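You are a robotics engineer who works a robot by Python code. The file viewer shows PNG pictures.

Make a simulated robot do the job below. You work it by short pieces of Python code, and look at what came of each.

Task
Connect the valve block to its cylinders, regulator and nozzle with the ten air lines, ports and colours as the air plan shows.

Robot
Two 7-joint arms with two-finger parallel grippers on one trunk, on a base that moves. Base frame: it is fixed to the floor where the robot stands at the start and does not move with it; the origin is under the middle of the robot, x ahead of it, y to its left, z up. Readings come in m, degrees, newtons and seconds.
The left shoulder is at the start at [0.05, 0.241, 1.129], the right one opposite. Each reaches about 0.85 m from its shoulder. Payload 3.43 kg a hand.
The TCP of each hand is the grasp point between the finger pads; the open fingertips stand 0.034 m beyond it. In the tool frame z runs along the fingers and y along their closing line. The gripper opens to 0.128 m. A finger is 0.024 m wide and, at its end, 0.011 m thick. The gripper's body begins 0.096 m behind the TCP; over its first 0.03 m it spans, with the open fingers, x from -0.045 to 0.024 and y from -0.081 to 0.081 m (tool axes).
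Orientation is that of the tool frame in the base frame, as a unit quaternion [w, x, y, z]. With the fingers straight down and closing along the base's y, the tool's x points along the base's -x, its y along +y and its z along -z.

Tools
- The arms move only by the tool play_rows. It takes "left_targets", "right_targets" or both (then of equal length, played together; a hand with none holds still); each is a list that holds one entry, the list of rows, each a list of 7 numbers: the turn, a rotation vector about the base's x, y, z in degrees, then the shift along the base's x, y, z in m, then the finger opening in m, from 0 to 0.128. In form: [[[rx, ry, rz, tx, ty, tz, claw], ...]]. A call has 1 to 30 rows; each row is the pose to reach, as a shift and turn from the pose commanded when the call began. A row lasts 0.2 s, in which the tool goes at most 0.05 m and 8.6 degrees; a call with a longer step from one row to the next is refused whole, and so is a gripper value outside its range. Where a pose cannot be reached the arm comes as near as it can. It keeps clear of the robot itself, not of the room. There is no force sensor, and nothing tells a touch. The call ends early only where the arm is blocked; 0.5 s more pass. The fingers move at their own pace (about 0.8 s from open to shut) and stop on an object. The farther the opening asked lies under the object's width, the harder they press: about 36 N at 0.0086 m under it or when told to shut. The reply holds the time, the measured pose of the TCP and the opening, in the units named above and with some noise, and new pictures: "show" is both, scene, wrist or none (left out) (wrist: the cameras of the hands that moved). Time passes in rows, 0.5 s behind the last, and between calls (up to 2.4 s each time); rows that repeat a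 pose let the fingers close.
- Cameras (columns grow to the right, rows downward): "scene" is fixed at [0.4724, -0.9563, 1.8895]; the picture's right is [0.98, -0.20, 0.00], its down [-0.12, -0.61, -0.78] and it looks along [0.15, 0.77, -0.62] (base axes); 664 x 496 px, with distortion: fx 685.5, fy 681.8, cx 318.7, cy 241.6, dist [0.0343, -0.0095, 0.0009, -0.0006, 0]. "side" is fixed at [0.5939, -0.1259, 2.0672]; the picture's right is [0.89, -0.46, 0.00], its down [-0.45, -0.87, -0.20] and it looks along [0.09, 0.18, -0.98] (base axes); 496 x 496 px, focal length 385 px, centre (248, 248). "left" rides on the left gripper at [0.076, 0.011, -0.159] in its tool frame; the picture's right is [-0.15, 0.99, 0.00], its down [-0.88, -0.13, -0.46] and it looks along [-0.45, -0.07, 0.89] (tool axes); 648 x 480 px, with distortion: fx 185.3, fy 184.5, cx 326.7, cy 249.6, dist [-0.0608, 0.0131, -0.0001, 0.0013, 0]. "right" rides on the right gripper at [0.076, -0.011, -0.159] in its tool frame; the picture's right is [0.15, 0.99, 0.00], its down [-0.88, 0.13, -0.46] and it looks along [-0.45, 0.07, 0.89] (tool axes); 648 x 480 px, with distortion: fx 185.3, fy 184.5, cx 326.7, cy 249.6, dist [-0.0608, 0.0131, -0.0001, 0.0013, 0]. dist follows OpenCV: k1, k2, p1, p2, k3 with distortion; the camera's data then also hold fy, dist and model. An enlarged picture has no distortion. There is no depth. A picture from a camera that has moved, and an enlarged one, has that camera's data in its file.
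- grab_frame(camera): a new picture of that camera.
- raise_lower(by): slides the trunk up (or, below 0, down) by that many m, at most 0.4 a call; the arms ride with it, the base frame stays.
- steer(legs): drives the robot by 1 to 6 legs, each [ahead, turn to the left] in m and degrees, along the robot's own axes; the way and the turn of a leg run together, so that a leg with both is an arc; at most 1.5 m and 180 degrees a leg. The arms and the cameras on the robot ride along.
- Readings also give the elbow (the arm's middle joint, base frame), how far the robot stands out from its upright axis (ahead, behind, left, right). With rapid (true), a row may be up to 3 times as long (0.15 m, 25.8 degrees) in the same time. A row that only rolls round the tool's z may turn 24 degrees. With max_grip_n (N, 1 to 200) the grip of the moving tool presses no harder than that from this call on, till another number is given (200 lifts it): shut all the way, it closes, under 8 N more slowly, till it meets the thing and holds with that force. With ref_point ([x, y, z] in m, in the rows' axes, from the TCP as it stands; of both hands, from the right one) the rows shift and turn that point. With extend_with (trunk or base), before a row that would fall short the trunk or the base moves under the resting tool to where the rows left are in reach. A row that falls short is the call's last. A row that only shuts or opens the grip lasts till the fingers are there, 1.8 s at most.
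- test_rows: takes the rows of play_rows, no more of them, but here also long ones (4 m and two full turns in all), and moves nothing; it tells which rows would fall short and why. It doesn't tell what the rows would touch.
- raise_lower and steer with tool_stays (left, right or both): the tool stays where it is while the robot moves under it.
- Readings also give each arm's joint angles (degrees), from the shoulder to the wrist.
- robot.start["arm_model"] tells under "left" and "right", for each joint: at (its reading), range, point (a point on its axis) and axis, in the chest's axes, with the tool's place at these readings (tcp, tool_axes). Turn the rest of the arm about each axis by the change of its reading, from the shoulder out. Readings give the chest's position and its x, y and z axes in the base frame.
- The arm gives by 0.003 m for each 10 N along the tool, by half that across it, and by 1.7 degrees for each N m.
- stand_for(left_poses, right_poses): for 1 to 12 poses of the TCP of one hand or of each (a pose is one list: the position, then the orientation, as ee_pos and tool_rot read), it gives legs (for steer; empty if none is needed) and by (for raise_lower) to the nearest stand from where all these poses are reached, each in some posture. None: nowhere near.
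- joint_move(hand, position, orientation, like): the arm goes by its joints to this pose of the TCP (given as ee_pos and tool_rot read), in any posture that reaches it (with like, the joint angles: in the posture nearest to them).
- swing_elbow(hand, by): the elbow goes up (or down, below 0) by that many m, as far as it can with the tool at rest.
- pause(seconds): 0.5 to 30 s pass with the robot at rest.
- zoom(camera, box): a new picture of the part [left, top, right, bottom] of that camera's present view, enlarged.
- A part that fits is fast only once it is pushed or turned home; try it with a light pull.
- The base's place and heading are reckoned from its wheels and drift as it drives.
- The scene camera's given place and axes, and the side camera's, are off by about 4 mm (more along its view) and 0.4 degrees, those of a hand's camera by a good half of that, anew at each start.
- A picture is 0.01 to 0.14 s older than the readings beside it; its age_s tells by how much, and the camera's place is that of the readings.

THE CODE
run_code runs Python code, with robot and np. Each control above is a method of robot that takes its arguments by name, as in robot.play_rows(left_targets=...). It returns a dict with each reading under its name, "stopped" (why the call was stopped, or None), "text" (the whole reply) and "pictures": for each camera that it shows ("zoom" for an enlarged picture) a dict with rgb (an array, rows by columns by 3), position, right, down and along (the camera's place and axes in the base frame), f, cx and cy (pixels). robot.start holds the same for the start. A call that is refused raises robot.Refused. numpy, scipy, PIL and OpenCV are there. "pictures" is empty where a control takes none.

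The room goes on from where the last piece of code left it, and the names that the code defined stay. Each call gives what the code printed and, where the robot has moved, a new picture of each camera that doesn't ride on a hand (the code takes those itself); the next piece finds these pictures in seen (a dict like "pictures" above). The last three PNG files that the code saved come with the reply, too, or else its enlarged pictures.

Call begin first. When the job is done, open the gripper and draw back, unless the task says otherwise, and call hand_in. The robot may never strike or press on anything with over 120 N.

Request:
begin()

```text
The code runs in /workdir/runs/start0.
time: 0.0
left_ee_pos: [0.4688, 0.1961, 1.1642]
left_tool_rot: [0.0, 0.0, 1.0, 0.0]
left_gripper_width: 0.1279
left_joint angles: [120.1, 32.7, -85.3, 77.4, -68.2, 115.2, -129.4]
left_elbow: [0.2835, 0.3913, 1.2662]
right_ee_pos: [0.2849, -0.1102, 1.1948]
right_tool_rot: [0.0, 0.0, 1.0, 0.001]
right_gripper_width: 0.128
right_joint angles: [123.5, 29.2, -67.4, 104.9, -47.3, 115.2, -88.0]
right_elbow: [0.28, -0.3765, 1.287]
trunk travel left (down, up): [-0.3, 0.101]
robot x, y, heading: [0.0018, -0.0027, -0.1]
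stands out: [0.517, 0.28, 0.457, 0.442]
chest position: [-0.0002, -0.0008, 1.1286]
chest axes: [[1.0, 0.0, 0.0], [0.0, 1.0, 0.0], [0.0, 0.0, 1.0]]
at 0 s; pictures: scene, side
```

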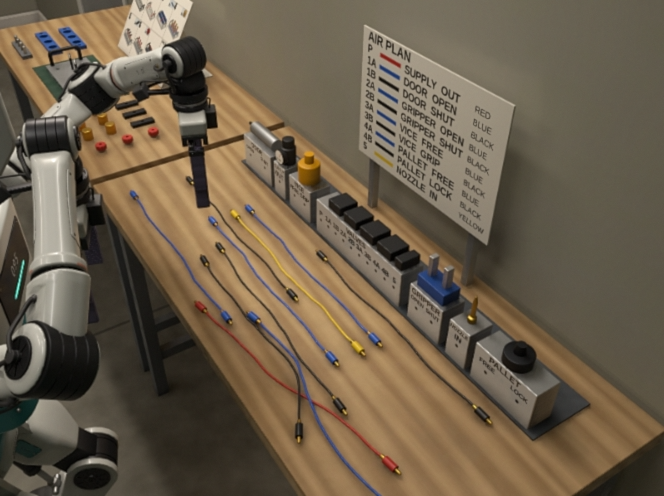

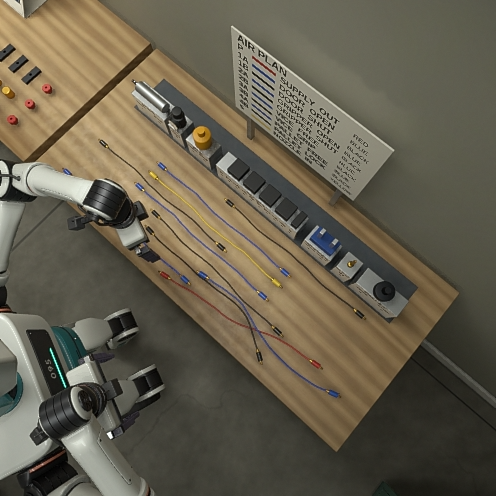

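```python
from PIL import Image
import cv2
print(robot.start.keys())
print(robot.start['arm_model'])
def save(p,name):
    Image.fromarray(p['rgb']).save(name)
r=robot.zoom(camera='scene',box=[345,15,535,255]); save(r['pictures']['zoom'],'a.png'); print({k:v for k,v in r['pictures']['zoom'].items() if k!='rgb'}, r['pictures']['zoom']['rgb'].shape)
r=robot.zoom(camera='scene',box=[230,110,430,310]); save(r['pictures']['zoom'],'b.png')
r=robot.zoom(camera='scene',box=[390,240,590,440]); save(r['pictures']['zoom'],'c.png')
```

```text
dict_keys(['stopped', 'text', 'time', 'left_ee_pos', 'left_tool_rot', 'left_gripper_width', 'left_joint angles', 'left_elbow', 'right_ee_pos', 'right_tool_rot', 'right_gripper_width', 'right_joint angles', 'right_elbow', 'trunk travel left (down, up)', 'robot x, y, heading', 'stands out', 'chest position', 'chest axes', 'pictures', 'arm_model'])
{'left': {'at': [120.05, 32.73, -85.26, 77.36, -68.18, 115.16, -129.35], 'range': [[-66.0, 170.0], [-23.0, 147.0], [-147.0, 147.0], [2.0, 144.0], [-164.0, 164.0], [-115.0, 115.0], [-172.0, 172.0]], 'point': [[0.05, 0.1768, 0.0], [0.05, 0.2412, 0.0], [0.1177, 0.2914, 0.0392], [0.2842, 0.392, 0.1374], [0.3517, 0.3391, 0.185], [0.4688, 0.1963, 0.2717], [0.4688, 0.1963, 0.2167]], 'axis': [[0.0, -1.0, 0.0], [-0.5008, 0.0, 0.8656], [-0.7281, -0.5407, -0.4212], [0.5377, -0.0695, -0.8402], [-0.5741, 0.6996, -0.4253], [0.7731, 0.6343, -0.0001], [0.0, 0.0002, 1.0]], 'slides': [False, False, False, False, False, False, False], 'tcp': [0.4688, 0.1963, 0.0357], 'tool_axes': [[-1.0, -0.0003, 0.0], [-0.0003, 1.0, -0.0002], [0.0, -0.0002, -1.0]]}, 'right': {'at': [123.54, 29.21, -67.36, 104.92, -47.33, 115.16, -88.04], 'range': [[-66.0, 170.0], [-23.0, 147.0], [-147.0, 147.0], [2.0, 144.0], [-164.0, 164.0], [-115.0,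 115.0], [-172.0, 172.0]], 'point': [[0.05, -0.1767, 0.0], [0.05, -0.2411, 0.0], [0.1177, -0.2865, 0.0449], [0.2788, -0.3763, 0.1609], [0.2908, -0.2948, 0.2141], [0.2846, -0.1104, 0.301], [0.2846, -0.1103, 0.246]], 'axis': [[0.0, -1.0, 0.0], [0.5525, 0.0, -0.8335], [0.7275, -0.488, 0.4823], [-0.6665, -0.336, 0.6655], [-0.0302, 0.9041, 0.4263], [-0.9994, -0.0336, 0.0005], [-0.0006, 0.0012, -1.0]], 'slides': [False, False, False, False, False, False, False], 'tcp': [0.2845, -0.1101, 0.065], 'tool_axes': [[-1.0, 0.0007, 0.0006], [0.0007, 1.0, 0.0012], [-0.0006, 0.0012, -1.0]]}}
{'position': array([ 0.4724, -0.9563,  1.8895]), 'right': array([ 0.9803, -0.1975,  0.    ]), 'down': array([-0.1233, -0.6121, -0.7811]), 'along': array([ 0.1542,  0.7657, -0.6244]), 'f': 1418.3, 'cx': 81.6, 'cy': 470.0, 'age_s': 0.114} (498, 664, 3)
at 0 s; pictures: a.png, b.png, c.png
```

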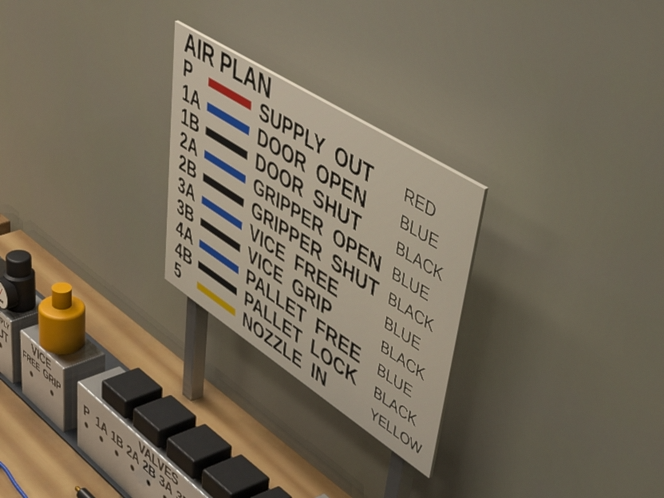

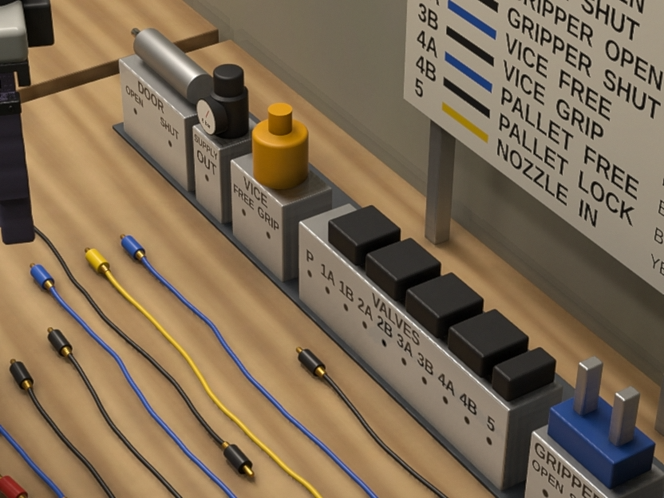

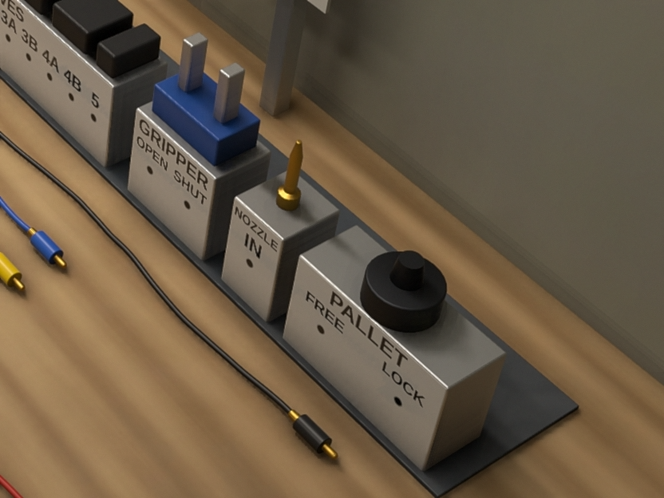

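```python
r=robot.zoom(camera='side',box=[50,60,250,260]); save(r['pictures']['zoom'],'a.png'); print({k:v for k,v in r['pictures']['zoom'].items() if k!='rgb'}, r['pictures']['zoom']['rgb'].shape)
r=robot.zoom(camera='side',box=[170,200,420,450]); save(r['pictures']['zoom'],'b.png')
r=robot.zoom(camera='scene',box=[100,160,520,496]); save(r['pictures']['zoom'],'c.png')
for k in robot.start['pictures']:
    print(k,{a:b for a,b in robot.start['pictures'][k].items() if a!='rgb'})
```

```text
{'position': array([ 0.5939, -0.1259,  2.0672]), 'right': array([ 0.8879, -0.46  ,  0.    ]), 'down': array([-0.4504, -0.8694, -0.2031]), 'along': array([ 0.0934,  0.1803, -0.9792]), 'f': 954.6, 'cx': 491.0, 'cy': 466.2, 'age_s': 0.091} (496, 496, 3)
scene {'position': array([ 0.4724, -0.9563,  1.8895]), 'right': array([ 0.9803, -0.1975,  0.    ]), 'down': array([-0.1233, -0.6121, -0.7811]), 'along': array([ 0.1542,  0.7657, -0.6244]), 'f': 685.5, 'cx': 318.7, 'cy': 241.6, 'fy': 681.8, 'dist': array([ 0.0343, -0.0095,  0.0009, -0.0006,  0.    ]), 'model': 'radial', 'age_s': 0.114}
right {'position': array([ 0.2075, -0.122 ,  1.3528]), 'right': array([-0.1461,  0.9893,  0.0012]), 'down': array([0.8803, 0.1294, 0.4566]), 'along': array([ 0.4515,  0.0677, -0.8897]), 'f': 185.3, 'cx': 326.7, 'cy': 249.6, 'fy': 184.5, 'dist': array([-0.0608,  0.0131, -0.0001,  0.0013,  0.    ]), 'model': 'radial', 'age_s': 0.107}
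left {'position': array([0.392 , 0.2075, 1.3219]), 'right': array([ 1.453e-01,  9.894e-01, -6.000e-04]), 'down': array([ 0.8812, -0.1291,  0.4548]), 'along': array([ 0.4498, -0.0665, -0.8906]), 'f': 185.3, 'cx': 326.7, 'cy': 249.6, 'fy': 184.5, 'dist': array([-0.0608,  0.0131, -0.0001,  0.0013,  0.    ]), 'model': 'radial', 'age_s': 0.11}
side {'position': array([ 0.5939, -0.1259,  2.0672]), 'right': array([ 0.8879, -0.46  ,  0.    ]), 'down': array([-0.4504, -0.8694, -0.2031]), 'along': array([ 0.0934,  0.1803, -0.9792]), 'f': 384.9, 'cx': 248.0, 'cy': 248.0, 'age_s': 0.091}
at 0 s; pictures: a.png, b.png, c.png
```

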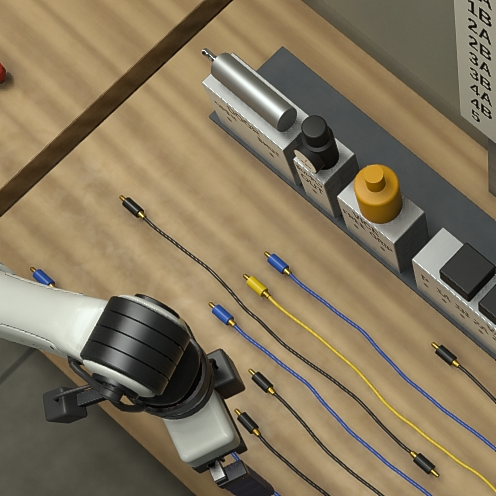

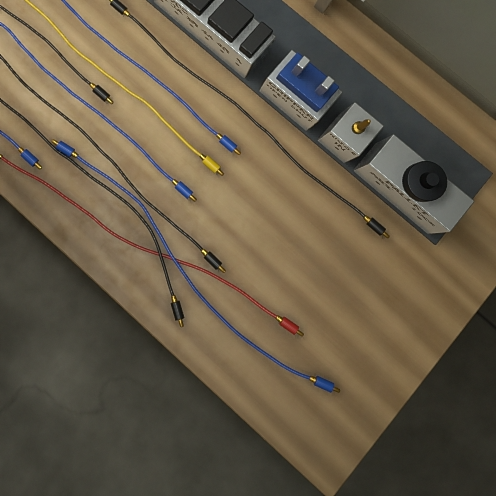

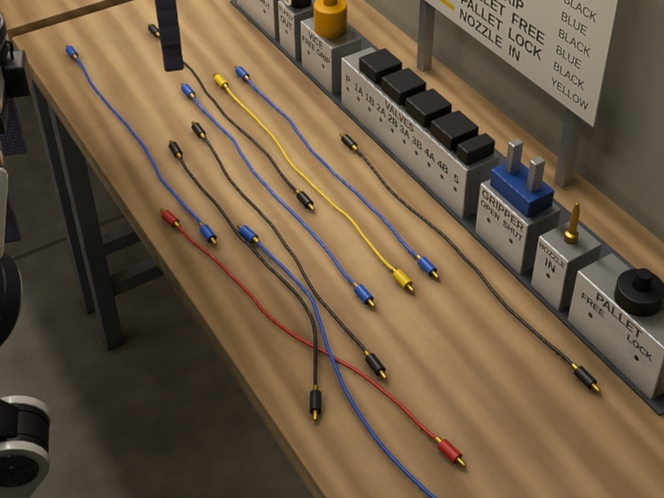

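```python
r=robot.grab_frame(camera='left'); print(r['text']); save(r['pictures']['left'],'a.png'); print({k:v for k,v in r['pictures']['left'].items() if k!='rgb'})
r=robot.grab_frame(camera='right'); save(r['pictures']['right'],'b.png')
```

```text
taken
{'position': array([0.392 , 0.2075, 1.3219]), 'right': array([ 1.453e-01,  9.894e-01, -6.000e-04]), 'down': array([ 0.8812, -0.1291,  0.4548]), 'along': array([ 0.4498, -0.0665, -0.8906]), 'f': 185.3, 'cx': 326.7, 'cy': 249.6, 'fy': 184.5, 'dist': array([-0.0608,  0.0131, -0.0001,  0.0013,  0.    ]), 'model': 'radial', 'age_s': 0.11}
at 0 s; pictures: a.png, b.png
```

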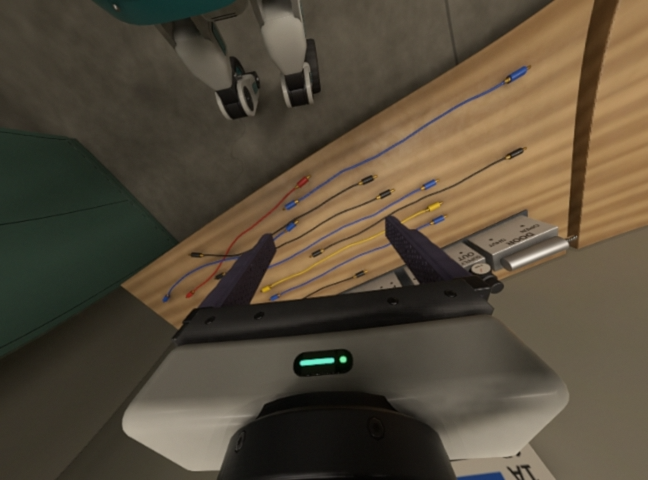

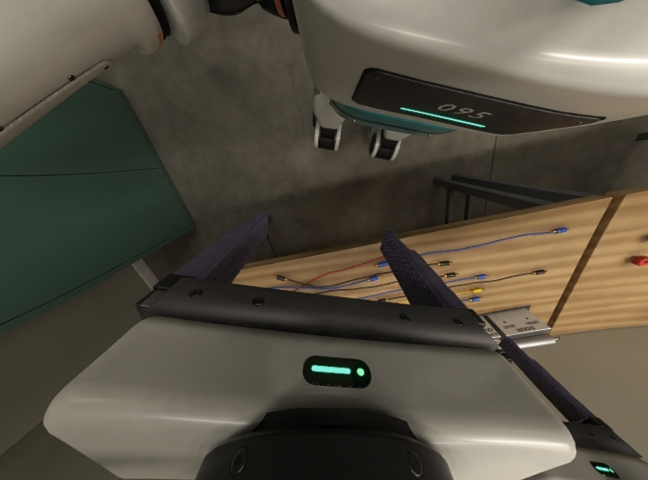

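```python
src = r'''
import numpy as np, cv2
from PIL import Image, ImageDraw
from scipy.spatial.transform import Rotation as Rot
np.set_printoptions(precision=4,suppress=True,linewidth=160)
def save(p,name):
    Image.fromarray(p['rgb'] if isinstance(p,dict) else p).save(name)
def camR(p):
    M=np.array([p['right'],p['down'],p['along']],float).T
    u,s,vt=np.linalg.svd(M); return u@vt
def ray(p,uv):
    uv=np.asarray(uv,float)
    fy=p.get('fy',p['f'])
    if 'dist' in p and p['dist'] is not None:
        K=np.array([[p['f'],0,p['cx']],[0,fy,p['cy']],[0,0,1]])
        xy=cv2.undistortPointsIter(uv.reshape(1,1,2),K,np.array(p['dist'],float),None,None,(3,100,1e-9)).ravel()
    else:
        xy=np.array([(uv[0]-p['cx'])/p['f'],(uv[1]-p['cy'])/fy])
    d=camR(p)@np.array([xy[0],xy[1],1.]); return np.array(p['position'],float),d/np.linalg.norm(d)
def proj(p,X):
    X=np.asarray(X,float); c=(X-np.array(p['position']))@camR(p)
    x=c[...,0]/c[...,2]; y=c[...,1]/c[...,2]
    if 'dist' in p and p['dist'] is not None:
        k1,k2,p1,p2,k3=p['dist']; r2=x*x+y*y; k=1+k1*r2+k2*r2*r2+k3*r2**3
        x,y=x*k+2*p1*x*y+p2*(r2+2*x*x), y*k+p1*(r2+2*y*y)+2*p2*x*y
    return np.stack([p['f']*x+p['cx'],p.get('fy',p['f'])*y+p['cy']],-1)
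def tri(obs):
    A=np.zeros((3,3)); b=np.zeros(3); rs=[]
    for p,uv in obs:
        o,d=ray(p,uv); M=np.eye(3)-np.outer(d,d); A+=M; b+=M@o; rs.append((o,M))
    X=np.linalg.solve(A,b); return X,[float(np.linalg.norm(M@(X-o))) for o,M in rs]
def onplane(p,uv,P0,n):
    o,d=ray(p,uv); n=np.asarray(n,float); return o+d*((np.asarray(P0)-o)@n)/(d@n)
def onz(p,uv,z): return onplane(p,uv,[0,0,z],[0,0,1])
def q2R(q): return Rot.from_quat([q[1],q[2],q[3],q[0]]).as_matrix()
def R2q(R):
    x=Rot.from_matrix(R).as_quat(); return [float(x[3]),float(x[0]),float(x[1]),float(x[2])]
'''
open('h1.py','w').write(src); exec(src)
def Z(cam,box):
    return robot.zoom(camera=cam,box=[float(b) for b in box])['pictures']['zoom']
z1=Z('scene',[305,185,415,268]); save(z1,'a.png')
z2=Z('scene',[310,335,420,418]); save(z2,'b.png')
z3=Z('side',[215,145,315,245]); save(z3,'c.png')
print(z1['f'],z2['f'],z3['f'])
```

```text
4092.5 4108.8 1909.2
at 0 s; pictures: a.png, b.png, c.png
```

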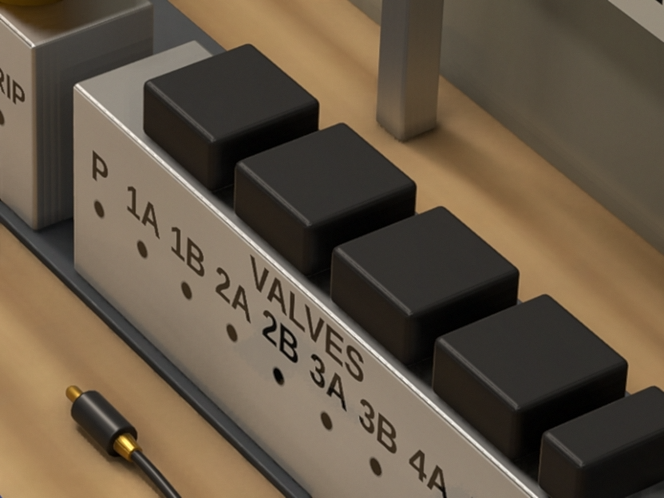

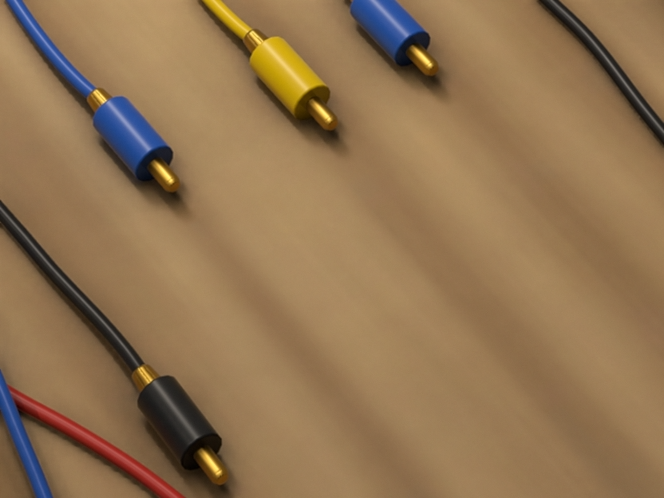

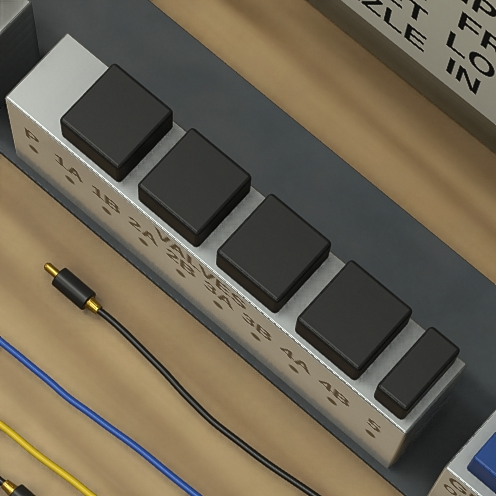

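```python
s=[(99,209),(142,249),(186,290),(232,333),(279,376),(327,421),(376,466)]
t=[(34,149),(70,179),(106,210),(143,241),(180,272),(217,305),(256,337),(294,369),(333,401),(371,434)]
Ps=[]
for a,b in zip(s,t):
    X,e=tri([(z1,a),(z3,b)]); Ps.append(X); print(X,np.round(e,4))
Ps=np.array(Ps); print(np.linalg.norm(np.diff(Ps,axis=0),axis=1)); d=Ps[-1]-Ps[0]; print(np.degrees(np.arctan2(d[1],d[0])))
print('top corner',tri([(z1,(75,85)),(z3,(7,98))]))
print('bottom corner',tri([(z1,(75,270)),(z3,(17,153))]))
print('tip',tri([(z1,(70,388)),(z3,(46,264))]))
print('cone end',tri([(z1,(135,455)),(z3,(100,311))]))
```

```text
[0.7404 0.3424 0.8972] [0.0009 0.0009]
[0.7519 0.3132 0.8969] [0.0008 0.0008]
[0.7632 0.2834 0.8972] [0.0007 0.0007]
[0.7749 0.2537 0.8968] [0.0006 0.0006]
[0.7864 0.2241 0.8971] [0.0005 0.0005]
[0.7974 0.1932 0.8979] [0.0002 0.0002]
[0.8089 0.1627 0.8991] [0.0006 0.0006]
[0.0314 0.0318 0.0319 0.0318 0.0327 0.0327]
-69.11822679047039
top corner (array([0.7343, 0.3609, 0.9464]), [0.0009229042667458888, 0.0009229042667458165])
bottom corner (array([0.7347, 0.3637, 0.8507]), [0.00090241392823506, 0.0009024139282350757])
tip (array([0.7164, 0.2825, 0.8555]), [0.0007760563190198162, 0.000776056319020027])
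cone end (array([0.7333, 0.2369, 0.8556]), [0.0008992365078889549, 0.0008992365078891102])
at 0 s; pictures: none, as the robot has not moved
```

```python
ang=np.radians(20.9)
N=np.array([np.cos(ang),np.sin(ang),0]); U=np.array([-np.sin(ang),np.cos(ang),0]); ZZ=np.array([0,0,1.])
O=np.array([0.7404,0.3424,0.0])
def T2B(n,u,z): return O+n*N+u*U+z*ZZ
def B2T(X): X=np.asarray(X)-O; return np.array([X@N,X@U,X[2]])
def ortho(pics,z=0.85,ur=(0.5,-0.95),nr=(0.2,-0.5),s=1000,grid=True):
    us=np.linspace(ur[0],ur[1],int(abs(ur[1]-ur[0])*s)); ns=np.linspace(nr[0],nr[1],int(abs(nr[1]-nr[0])*s))
    uu,nn=np.meshgrid(us,ns); X=O+nn[...,None]*N+uu[...,None]*U+z*ZZ
    out=np.zeros(uu.shape+(3,),np.uint8)
    for p in pics:
        uv=proj(p,X).astype(np.float32); h,w=p['rgb'].shape[:2]
        m=(uv[...,0]>=0)&(uv[...,0]<=w-1)&(uv[...,1]>=0)&(uv[...,1]<=h-1)
        im=cv2.remap(p['rgb'],uv[...,0],uv[...,1],cv2.INTER_CUBIC); out[m]=im[m]
    if grid:
        for u in np.arange(np.ceil(ur[1]*10)/10,ur[0],0.1):
            x=int((ur[0]-u)*s); cv2.line(out,(x,0),(x,8),(255,255,255),1); cv2.putText(out,'%.1f'%u,(x-12,22),0,0.4,(255,255,255),1)
            for n in np.arange(np.ceil(nr[1]*10)/10,nr[0],0.1):
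                y=int((nr[0]-n)*s); cv2.drawMarker(out,(x,y),(255,255,255),cv2.MARKER_CROSS,5,1)
        for n in np.arange(np.ceil(nr[1]*10)/10,nr[0],0.1):
            y=int((nr[0]-n)*s); cv2.putText(out,'%.1f'%n,(2,y+4),0,0.4,(255,255,255),1)
    return out
def sidepics():
    return [Z('side',b) for b in ([40,60,200,220],[160,80,320,240],[60,180,220,340],[180,200,340,360],[280,200,440,360],[240,300,400,460])]
sp=sidepics()
save(ortho([robot.start['pictures']['side']]+sp),'a.png')
print(B2T([0,0,0]))
z=Z('side',[0,270,226,496]); save(z,'b.png')
```

```text
[-0.8138 -0.0557  0.    ]
at 0 s; pictures: a.png, b.png
```

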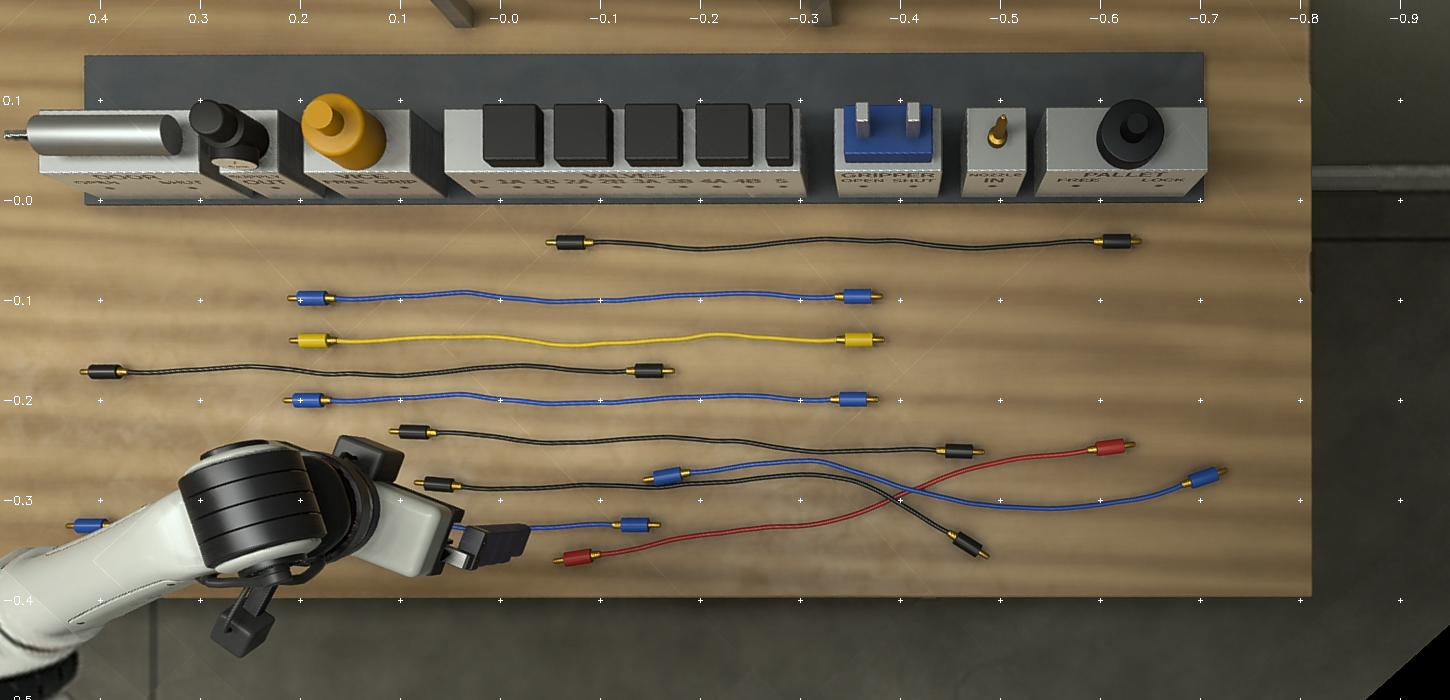

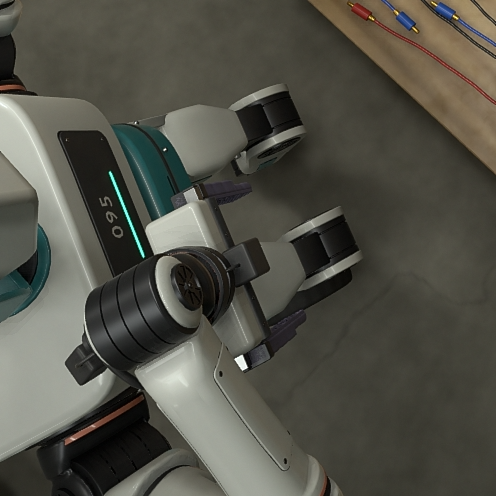

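```python
z=Z('scene',[130,95,280,215]); save(z,'a.png')
z=Z('scene',[0,180,330,496]); save(z,'b.png')
z=Z('left',[180,170,500,340]); save(z,'c.png')
print(z['f'],z['cx'],z['cy'],z['rgb'].shape,z['along'])
```

```text
356.2 296.8 229.3 (481, 648, 3) [ 0.4498 -0.0665 -0.8906]
at 0 s; pictures: a.png, b.png, c.png
```

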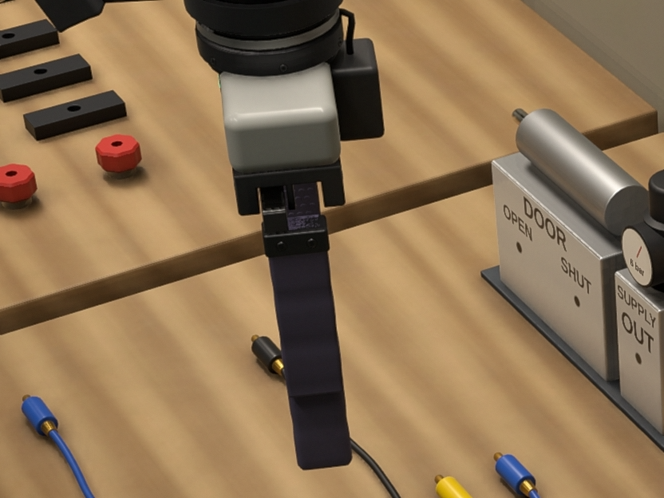

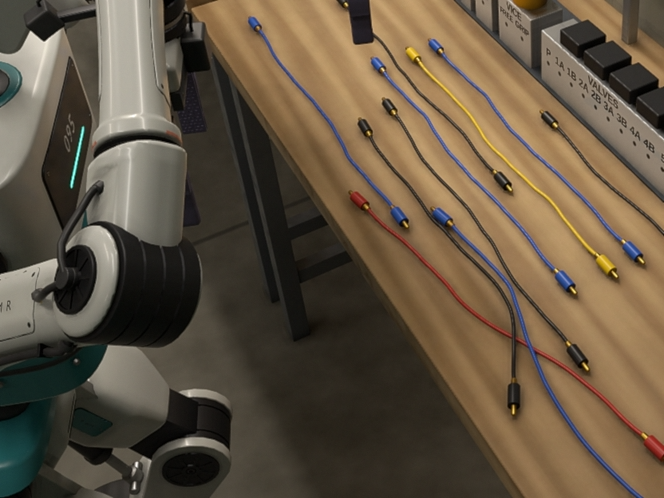

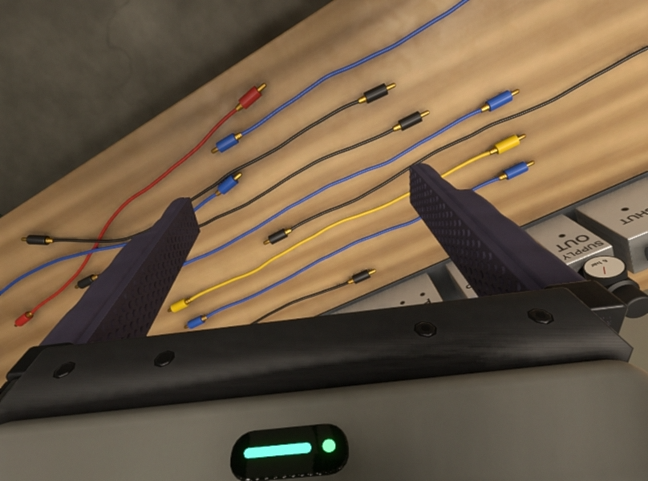

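```python
sc=robot.start['pictures']['scene']; sd=robot.start['pictures']['side']
print('bar L',tri([(sc,(86,128)),(sd,(49,349))])); print('bar R',tri([(sc,(73,186)),(sd,(66,387))]))
print('knee R',tri([(sc,(100,440)),(sd,(150,381))]))
src2=r'''
from scipy.optimize import least_squares
AM=robot.start['arm_model']
def fk(h,q,full=False):
    m=AM[h]; R=np.eye(3); t=np.zeros(3); pts=[]
    for i in range(7):
        a=np.array(m['axis'][i]); a=a/np.linalg.norm(a); p=np.array(m['point'][i]); pts.append(R@p+t)
        th=np.radians(q[i]-m['at'][i]); K=np.array([[0,-a[2],a[1]],[a[2],0,-a[0]],[-a[1],a[0],0]])
        Ri=np.eye(3)+np.sin(th)*K+(1-np.cos(th))*K@K; ti=p-Ri@p
        t=R@ti+t; R=R@Ri
    P=R@np.array(m['tcp'])+t; Rt=R@np.array(m['tool_axes']).T
    return (P,Rt,pts) if full else (P,Rt)
def ik(h,P,R,q0,w=0.0003):
    rg=np.array(AM[h]['range']); mid=rg.mean(1); hw=(rg[:,1]-rg[:,0])/2
    def f(q):
        p,r=fk(h,q); return np.r_[(p-P),0.3*Rot.from_matrix(r@R.T).as_rotvec(),w*((q-mid)/hw)**3]
    s=least_squares(f,np.clip(q0,rg[:,0]+.5,rg[:,1]-.5),bounds=(rg[:,0],rg[:,1]),max_nfev=80,x_scale=30.)
    return s.x,np.linalg.norm(s.fun[:6]),np.min(np.minimum(s.x-rg[:,0],rg[:,1]-s.x))
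R0=np.diag([-1.,1,-1])
def toolR(yaw,tilt=0,roll=0):
    # yaw: heading of the plug's pin (deg); tilt: fingers lean towards the pin
    return Rot.from_euler('z',yaw,degrees=True).as_matrix()@Rot.from_euler('x',roll,degrees=True).as_matrix()@Rot.from_euler('y',-tilt,degrees=True).as_matrix()@R0
'''
open('h2.py','w').write(src2); exec(src2)
print(toolR(0,15))
import time; t0=time.time()
for D in (0.62,):
  for zc in (1.13,1.22):
    print('chest z',zc)
    for (x,y,yaw) in [(D-0.03,0.0,0),(D-0.03,0.2,0),(D-0.03,0.4,0),(D-0.03,-0.15,0),(D-0.05,0.3,90),(D-0.1,0.45,90),(D-0.2,0.45,90),(D-0.35,0.45,90),(D-0.35,0.1,90),(D-0.2,0.1,90),(D-0.2,0.1,-90)]:
        z=0.92 if yaw==0 else 0.88
        q,e,mg=ik('left',np.array([x,y,z-zc]),toolR(yaw,15),np.array(AM['left']['at']))
        print((round(x,2),y,yaw),np.round(q),round(e,4),round(mg))
print(time.time()-t0)
```

```text
bar L (array([ 0.2976, -0.0048,  1.3938]), [0.017507345626772246, 0.01750734562677218])
bar R (array([ 0.2722, -0.0695,  1.3359]), [0.01651821371320174, 0.01651821371320177])
knee R (array([ 0.2377, -0.1289,  0.8067]), [0.009538150176532145, 0.009538150176532026])
[[-0.9659  0.      0.2588]
 [ 0.      1.      0.    ]
 [-0.2588  0.     -0.9659]]
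chest z 1.13
(0.59, 0.0, 0) [  97.    5.  -99.   65.  -93.   78. -119.] 0.0 28
(0.59, 0.2, 0) [  97.   36.  -98.   84.  -95.   77. -131.] 0.0 38
(0.59, 0.4, 0) [  94.   56.  -92.   76.  -93.   77. -159.] 0.0 13
(0.59, -0.15, 0) [  92.  -23.  -90.   32. -101.   81. -124.] 0.0173 0
(0.57, 0.3, 90) [  97.   33. -107.   71.  -92.   89.  -53.] 0.0 26
(0.52, 0.45, 90) [  95.   56. -102.   80.  -99.   89.  -66.] 0.0 26
(0.42, 0.45, 90) [  92.   74.  -97.  106. -103.   94.  -57.] 0.0 21
(0.27, 0.45, 90) [  48.  102.  -57.  136. -103.   87.  -52.] 0.0 8
(0.27, 0.1, 90) [ 109.   16. -110.  129.  -80.   82.   17.] 0.0 15
(0.42, 0.1, 90) [ 104.   18. -110.  100.  -82.   87.  -11.] 0.0 28
(0.42, 0.1, -90) [ 131.   19. -147.  126.  -91.   23. -172.] 0.0702 0
chest z 1.22
(0.59, 0.0, 0) [  87.    4.  -99.   63. -102.   73. -118.] 0.0 27
(0.59, 0.2, 0) [  87.   35.  -98.   82. -103.   70. -130.] 0.0 42
(0.59, 0.4, 0) [  82.   55.  -92.   75.  -98.   67. -158.] 0.0 14
(0.59, -0.15, 0) [  81.  -23.  -90.   31. -110.   74. -123.] 0.02 0
(0.57, 0.3, 90) [  85.   32. -103.   67. -100.   83.  -53.] 0.0 32
(0.52, 0.45, 90) [  81.   54.  -97.   76. -106.   81.  -65.] 0.0 34
(0.42, 0.45, 90) [  74.   71.  -91.  102. -111.   84.  -55.] 0.0 31
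(0.27, 0.45, 90) [  30.   96.  -58.  131. -118.   76.  -45.] 0.0 13
(0.27, 0.1, 90) [  91.   15. -115.  125.  -98.   84.   20.] 0.0 19
(0.42, 0.1, 90) [  90.   17. -111.   96.  -95.   84.   -9.] 0.0 31
(0.42, 0.1, -90) [ 116.   19. -147.  117.  -99.   23. -172.] 0.0472 0
2.7943992614746094
at 0 s; pictures: none, as the robot has not moved
```

```python
print('bar L',tri([(sc,(24,260)),(sd,(49,349))])); print('bar R',tri([(sc,(15,303)),(sd,(66,387))]))
print('knee R',tri([(sc,(95,440)),(sd,(150,381))])); print('knee L',tri([(sc,(95,440)),(sd,(125,322))]))
rp=robot.start['pictures']['right']
print('bar by right cam',tri([(rp,(485,126)),(sd,(49,349))]),tri([(rp,(401,109)),(sd,(66,387))]))
print('knees',tri([(rp,(327,140)),(sd,(152,381))]),tri([(rp,(385,150)),(sd,(127,322))]))
z=Z('scene',[0,200,150,496]); save(z,'b.png')
```

```text
bar L (array([0.148 , 0.0497, 1.1117]), [0.0016647790127190297, 0.001664779012719042])
bar R (array([ 0.1448, -0.0489,  1.1003]), [0.0002438597721185105, 0.00024385977211848915])
knee R (array([ 0.2334, -0.1288,  0.8076]), [0.013902655990215538, 0.013902655990215595])
knee L (array([0.1519, 0.125 , 0.4785]), [0.009546963881902026, 0.009546963881902114])
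bar by right cam (array([0.1473, 0.0495, 1.1137]), [0.0002466883354530018, 0.0002466883354530235]) (array([ 0.1482, -0.0491,  1.1092]), [0.0006541160080598484, 0.0006541160080598569])
knees (array([ 0.139 , -0.1322,  0.3845]), [0.002276285526247243, 0.0022762855262472848]) (array([0.1417, 0.1389, 0.3874]), [0.005214029541393684, 0.005214029541393661])
at 0 s; pictures: b.png
```

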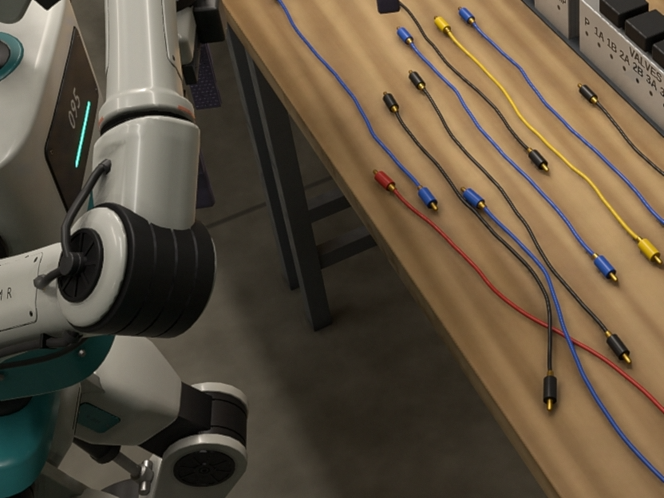

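```python
lp=robot.start['pictures']['left']
X,e=tri([(rp,(193,230)),(lp,(178,243))]); print(X,e,B2T(X))
X,e=tri([(rp,(112,81)),(lp,(76,140))]); print(X,e,B2T(X))
z=Z('side',[290,340,496,496]); save(z,'a.png')
z=Z('right',[0,30,300,330]); save(z,'b.png')
```

```text
[ 0.814  -1.0283  0.0824] [0.0209219053874808, 0.02092190538748084] [-0.4202 -1.3068  0.0824]
[-0.0548 -1.6751 -0.2396] [0.016472121772868185, 0.016472121772868043] [-1.4626 -1.601  -0.2396]
at 0 s; pictures: a.png, b.png
```

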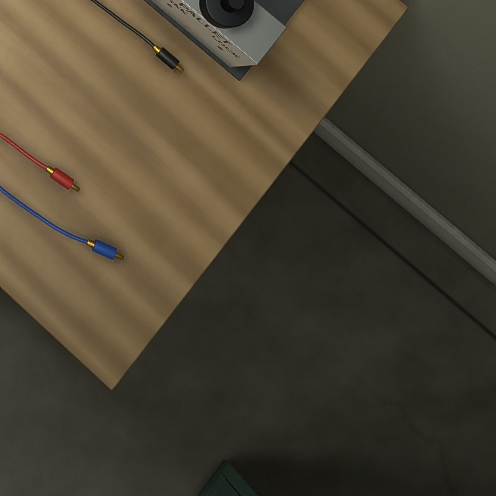

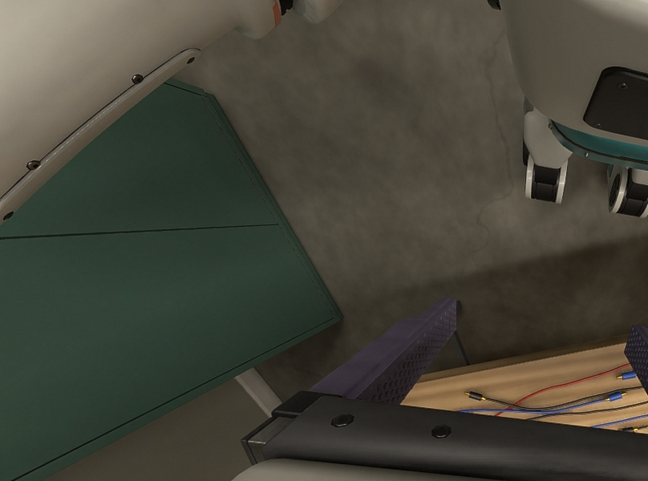

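```python
r=robot.steer(legs=[[0,-50],[0.226,0],[0,70.9]])
print(r['text'])
b=r['robot x, y, heading']; print(B2T([b[0],b[1],0]))
```

```text
time: 6.8
left_ee_pos: [0.5123, 0.1837, 1.1641]
left_tool_rot: [0.001, -0.179, 0.984, 0.0]
left_gripper_width: 0.1279
left_joint angles: [120.0, 32.9, -85.1, 77.5, -68.2, 115.1, -129.3]
left_elbow: [0.2694, 0.3054, 1.2666]
right_ee_pos: [0.4469, -0.1681, 1.1939]
right_tool_rot: [-0.001, -0.18, 0.984, -0.001]
right_gripper_width: 0.128
right_joint angles: [123.5, 29.1, -67.3, 104.9, -47.4, 115.2, -88.0]
right_elbow: [0.5334, -0.4173, 1.2926]
trunk travel left (down, up): [-0.3, 0.101]
robot x, y, heading: [0.1384, -0.1638, 20.7]
stands out: [0.516, 0.28, 0.458, 0.442]
chest position: [0.1416, -0.1647, 1.1264]
chest axes: [[0.9361, 0.3517, 0.0], [-0.3517, 0.9361, -0.0003], [-0.0002, 0.0003, 1.0]]
[-0.743  -0.2581  0.    ]
at 7 s; pictures: scene, side
```

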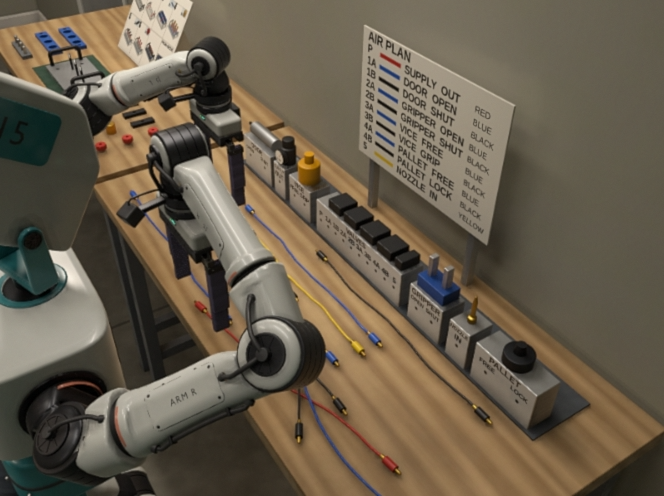

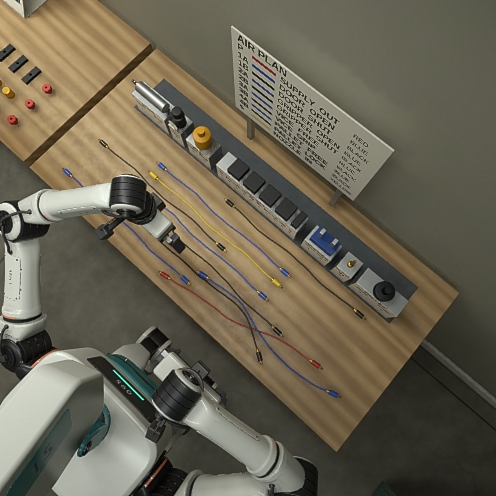

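```python
r=robot.steer(legs=[[0.10,0.2]])
print(r['text'])
src3=r'''
ST={'r':r}; GR={'left':0.128,'right':0.128}
def upd(r):
    if 'left_ee_pos' in r: ST['r']=r
    return r
def pose(h,r=None):
    r=r or ST['r']; return np.array(r[h+'_ee_pos']),q2R(r[h+'_tool_rot'])
def rows_for(h,P,R,g,n,smooth=True):
    p0,r0=pose(h); dp=(P-p0) if P is not None else np.zeros(3)
    rv=np.degrees(Rot.from_matrix(R@r0.T).as_rotvec()) if R is not None else np.zeros(3)
    out=[]
    for i in range(1,n+1):
        s=i/n
        if smooth and n>3: s=0.5*s+0.5*(1-np.cos(np.pi*s))/2
        out.append([float(x) for x in np.r_[rv*s,dp*s,g]])
    return out
def nrows(h,P,R,v,w):
    p0,r0=pose(h); d=0 if P is None else np.linalg.norm(P-p0)
    a=0 if R is None else np.degrees(Rot.from_matrix(R@r0.T).magnitude())
    return max(1,int(np.ceil(max(d/v,a/w))))
def mv(left=None,right=None,v=0.03,w=6.0,hold=0,quiet=False,**kw):
    tg={h:t for h,t in (('left',left),('right',right)) if t is not None}
    n=min(30-hold,max(nrows(h,t[0],t[1],v,w) for h,t in tg.items()))
    args={}
    for h,t in tg.items():
        if len(t)>2 and t[2] is not None: GR[h]=t[2]
        rows=rows_for(h,t[0],t[1],GR[h],n); rows+= [rows[-1]]*hold
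        args[h+'_targets']=[rows]
    r=upd(robot.play_rows(show='none',**args,**kw))
    for h,t in tg.items():
        p,R=pose(h); e=(p-t[0]) if t[0] is not None else np.zeros(3)
        ea=np.degrees(Rot.from_matrix(R@t[1].T).magnitude()) if t[1] is not None else 0
        if not quiet or r['stopped'] or np.linalg.norm(e)>0.004 or ea>2: print(h,'T',B2T(p),'err mm',np.round([e@N*1e3,e@U*1e3,e[2]*1e3],1),'%.1fdeg'%ea,'w',r[h+'_gripper_width'],'q',np.round(r[h+'_joint angles']).astype(int))
    if r['stopped']: print('STOPPED',r['stopped'])
    return r
def TR(yaw=0,tilt=0,roll=0): return toolR(np.degrees(np.arctan2(N[1],N[0]))+yaw,tilt,roll)
'''
open('h3.py','w').write(src3); exec(src3)
g=robot.grab_frame(camera='left'); print(g.keys())
for i in range(5):
    g=upd(robot.pause(seconds=0.5)); print(g['left_ee_pos'],g['left_tool_rot'],g['chest position'],g['robot x, y, heading'], robot.grab_frame(camera='left')['pictures']['left']['position'])
```

```text
time: 8.3
left_ee_pos: [0.6036, 0.2216, 1.1642]
left_tool_rot: [0.0, -0.182, 0.983, 0.0]
left_gripper_width: 0.1279
left_joint angles: [120.0, 32.9, -85.2, 77.5, -68.2, 115.2, -129.3]
left_elbow: [0.3604, 0.3377, 1.2645]
right_ee_pos: [0.5406, -0.1308, 1.1923]
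right_tool_rot: [-0.001, -0.182, 0.983, 0.0]
right_gripper_width: 0.128
right_joint angles: [123.5, 29.2, -67.3, 105.0, -47.4, 115.1, -88.0]
right_elbow: [0.6317, -0.3806, 1.2888]
trunk travel left (down, up): [-0.3, 0.101]
robot x, y, heading: [0.2332, -0.1297, 20.9]
stands out: [0.517, 0.28, 0.458, 0.442]
chest position: [0.2352, -0.1304, 1.1301]
chest axes: [[0.9342, 0.3568, -0.0004], [-0.3568, 0.9342, 0.0], [0.0003, 0.0001, 1.0]]
dict_keys(['stopped', 'text', 'taken', 'pictures'])
[0.6037, 0.2217, 1.1645] [0.0, -0.182, 0.983, 0.0] [0.2353, -0.1303, 1.1301] [0.2336, -0.1295, 20.9] [0.5267 0.2048 1.3222]
[0.6038, 0.2218, 1.1645] [0.0, -0.182, 0.983, 0.0] [0.2354, -0.1303, 1.1302] [0.2337, -0.1295, 20.9] [0.5268 0.2049 1.3222]
[0.6038, 0.2218, 1.1644] [0.0, -0.182, 0.983, 0.0] [0.2354, -0.1303, 1.1301] [0.2337, -0.1295, 20.9] [0.5268 0.2048 1.3222]
[0.6038, 0.2217, 1.1644] [0.0, -0.182, 0.983, 0.0] [0.2354, -0.1303, 1.1302] [0.2337, -0.1295, 20.9] [0.5268 0.2048 1.3222]
[0.6038, 0.2217, 1.1644] [0.0, -0.182, 0.983, 0.0] [0.2354, -0.1303, 1.1302] [0.2337, -0.1295, 20.9] [0.5268 0.2048 1.3222]
at 11 s; pictures: scene, side
```

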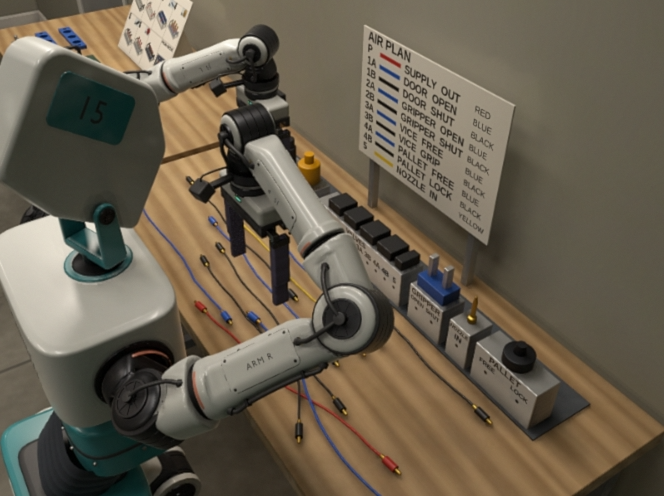

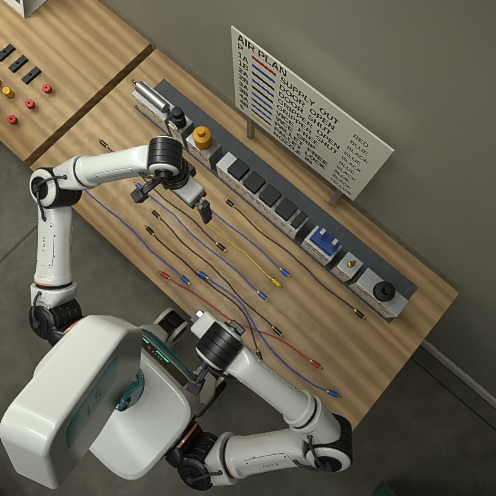

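```python
r=mv(left=(T2B(-0.10,-0.12,1.0),TR(0,20),0.05),right=(T2B(-0.10,-0.46,1.0),TR(0,20),0.05))
src4=r'''
def G(cam): return robot.grab_frame(camera=cam)['pictures'][cam]
def ZA(cam,X,k=6,base=None):
    b=base or G(cam); H,W=b['rgb'].shape[:2]; c=proj(b,X); w=W/k; hh=H/k
    l=min(max(c[0]-w/2,0),W-w); t=min(max(c[1]-hh/2,0),H-hh)
    return Z(cam,[l,t,l+w,t+hh])
def up(im): return np.ascontiguousarray(im[::-1,::-1])
'''
exec(src4); open('h4.py','w').write(src4)
a=G('left'); b=G('right')
save(np.hstack([up(a['rgb']),up(b['rgb'])]),'a.png')
za=ZA('left',T2B(0,-0.12,0.897),3); zb=ZA('right',T2B(0,-0.46,0.897),3)
save(np.hstack([up(za['rgb']),up(zb['rgb'])]),'b.png'); print(za['f'],za['cx'],za['cy'])
```

```text
left T [-0.101  -0.1195  0.9992] err mm [-1.   0.5 -0.8] 0.2deg w 0.0498 q [ 110   34 -100   98  -91   80 -116]
right T [-0.1009 -0.4602  1.0006] err mm [-0.9 -0.2  0.6] 0.3deg w 0.0497 q [ 108   43  -97  100  -92   82 -123]
538.0 306.7 258.2
at 14 s; pictures: scene, side, a.png, b.png
```

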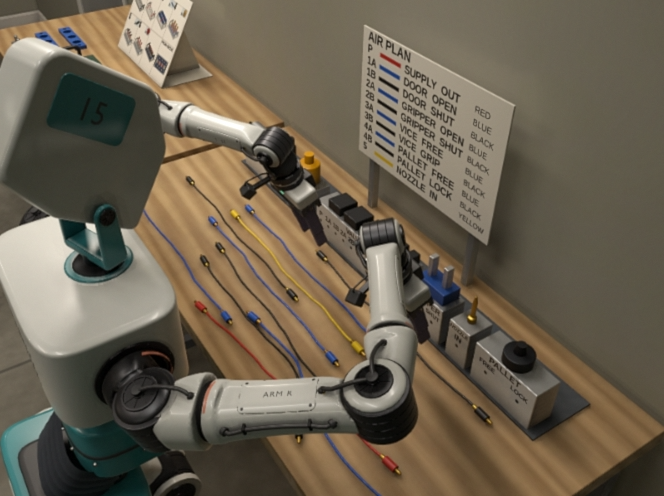

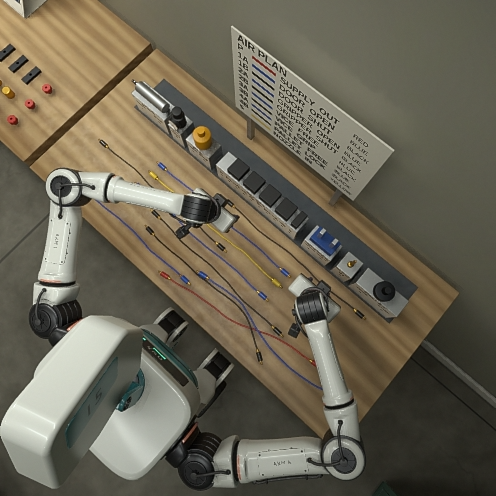

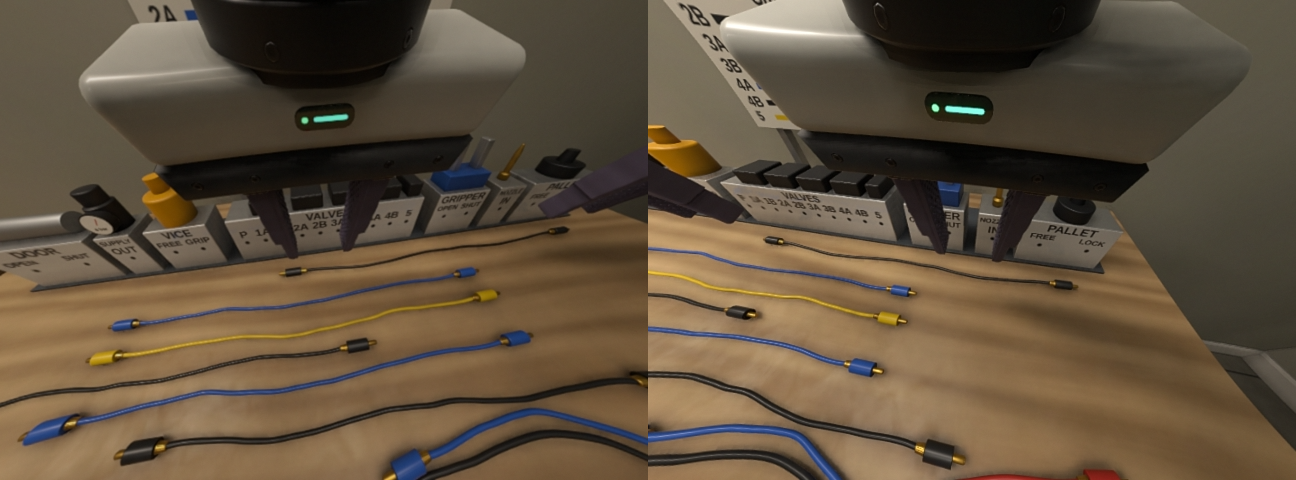

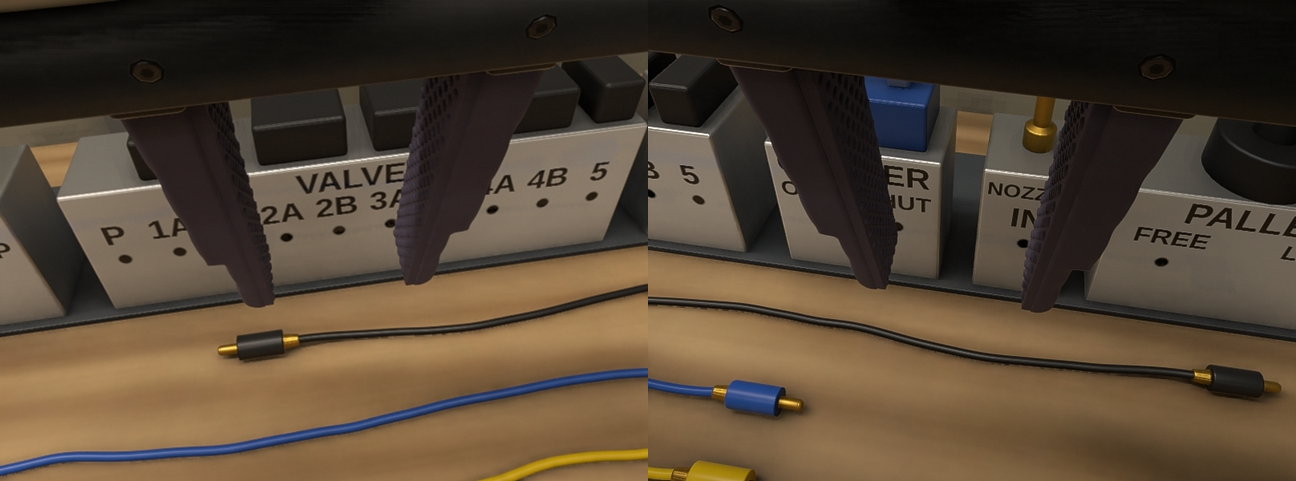

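```python
src5=r'''
def face(p,ur,zr,s=5000,n=0.0):
    us=ur[0]-(np.arange(int(round((ur[0]-ur[1])*s))))/s; zs=zr[0]-(np.arange(int(round((zr[0]-zr[1])*s))))/s
    uu,zz=np.meshgrid(us,zs); X=O+n*N+uu[...,None]*U+zz[...,None]*ZZ
    uv=proj(p,X).astype(np.float32)
    return cv2.remap(p['rgb'],uv[...,0],uv[...,1],cv2.INTER_CUBIC)
'''
exec(src5); open('h5.py','w').write(src5)
f1=face(sc,(0.45,-0.72),(0.96,0.84),1200)
f2=face(a,(0.45,-0.72),(0.96,0.84),1200)
f3=face(b,(0.45,-0.72),(0.96,0.84),1200)
im=np.vstack([f1,f2,f3])
for u in np.arange(-0.7,0.45,0.1):
    x=int((0.45-u)*1200); cv2.line(im,(x,0),(x,im.shape[0]),(255,255,0),1); cv2.putText(im,'%.1f'%u,(x+2,12),0,0.4,(255,255,0),1)
save(im,'a.png')
za=ZA('left',T2B(0,-0.12,0.897),6); zb=ZA('right',T2B(0,-0.59,0.897),6)
save(np.hstack([up(za['rgb']),up(zb['rgb'])]),'b.png')
```

```text
at 14 s; pictures: a.png, b.png
```

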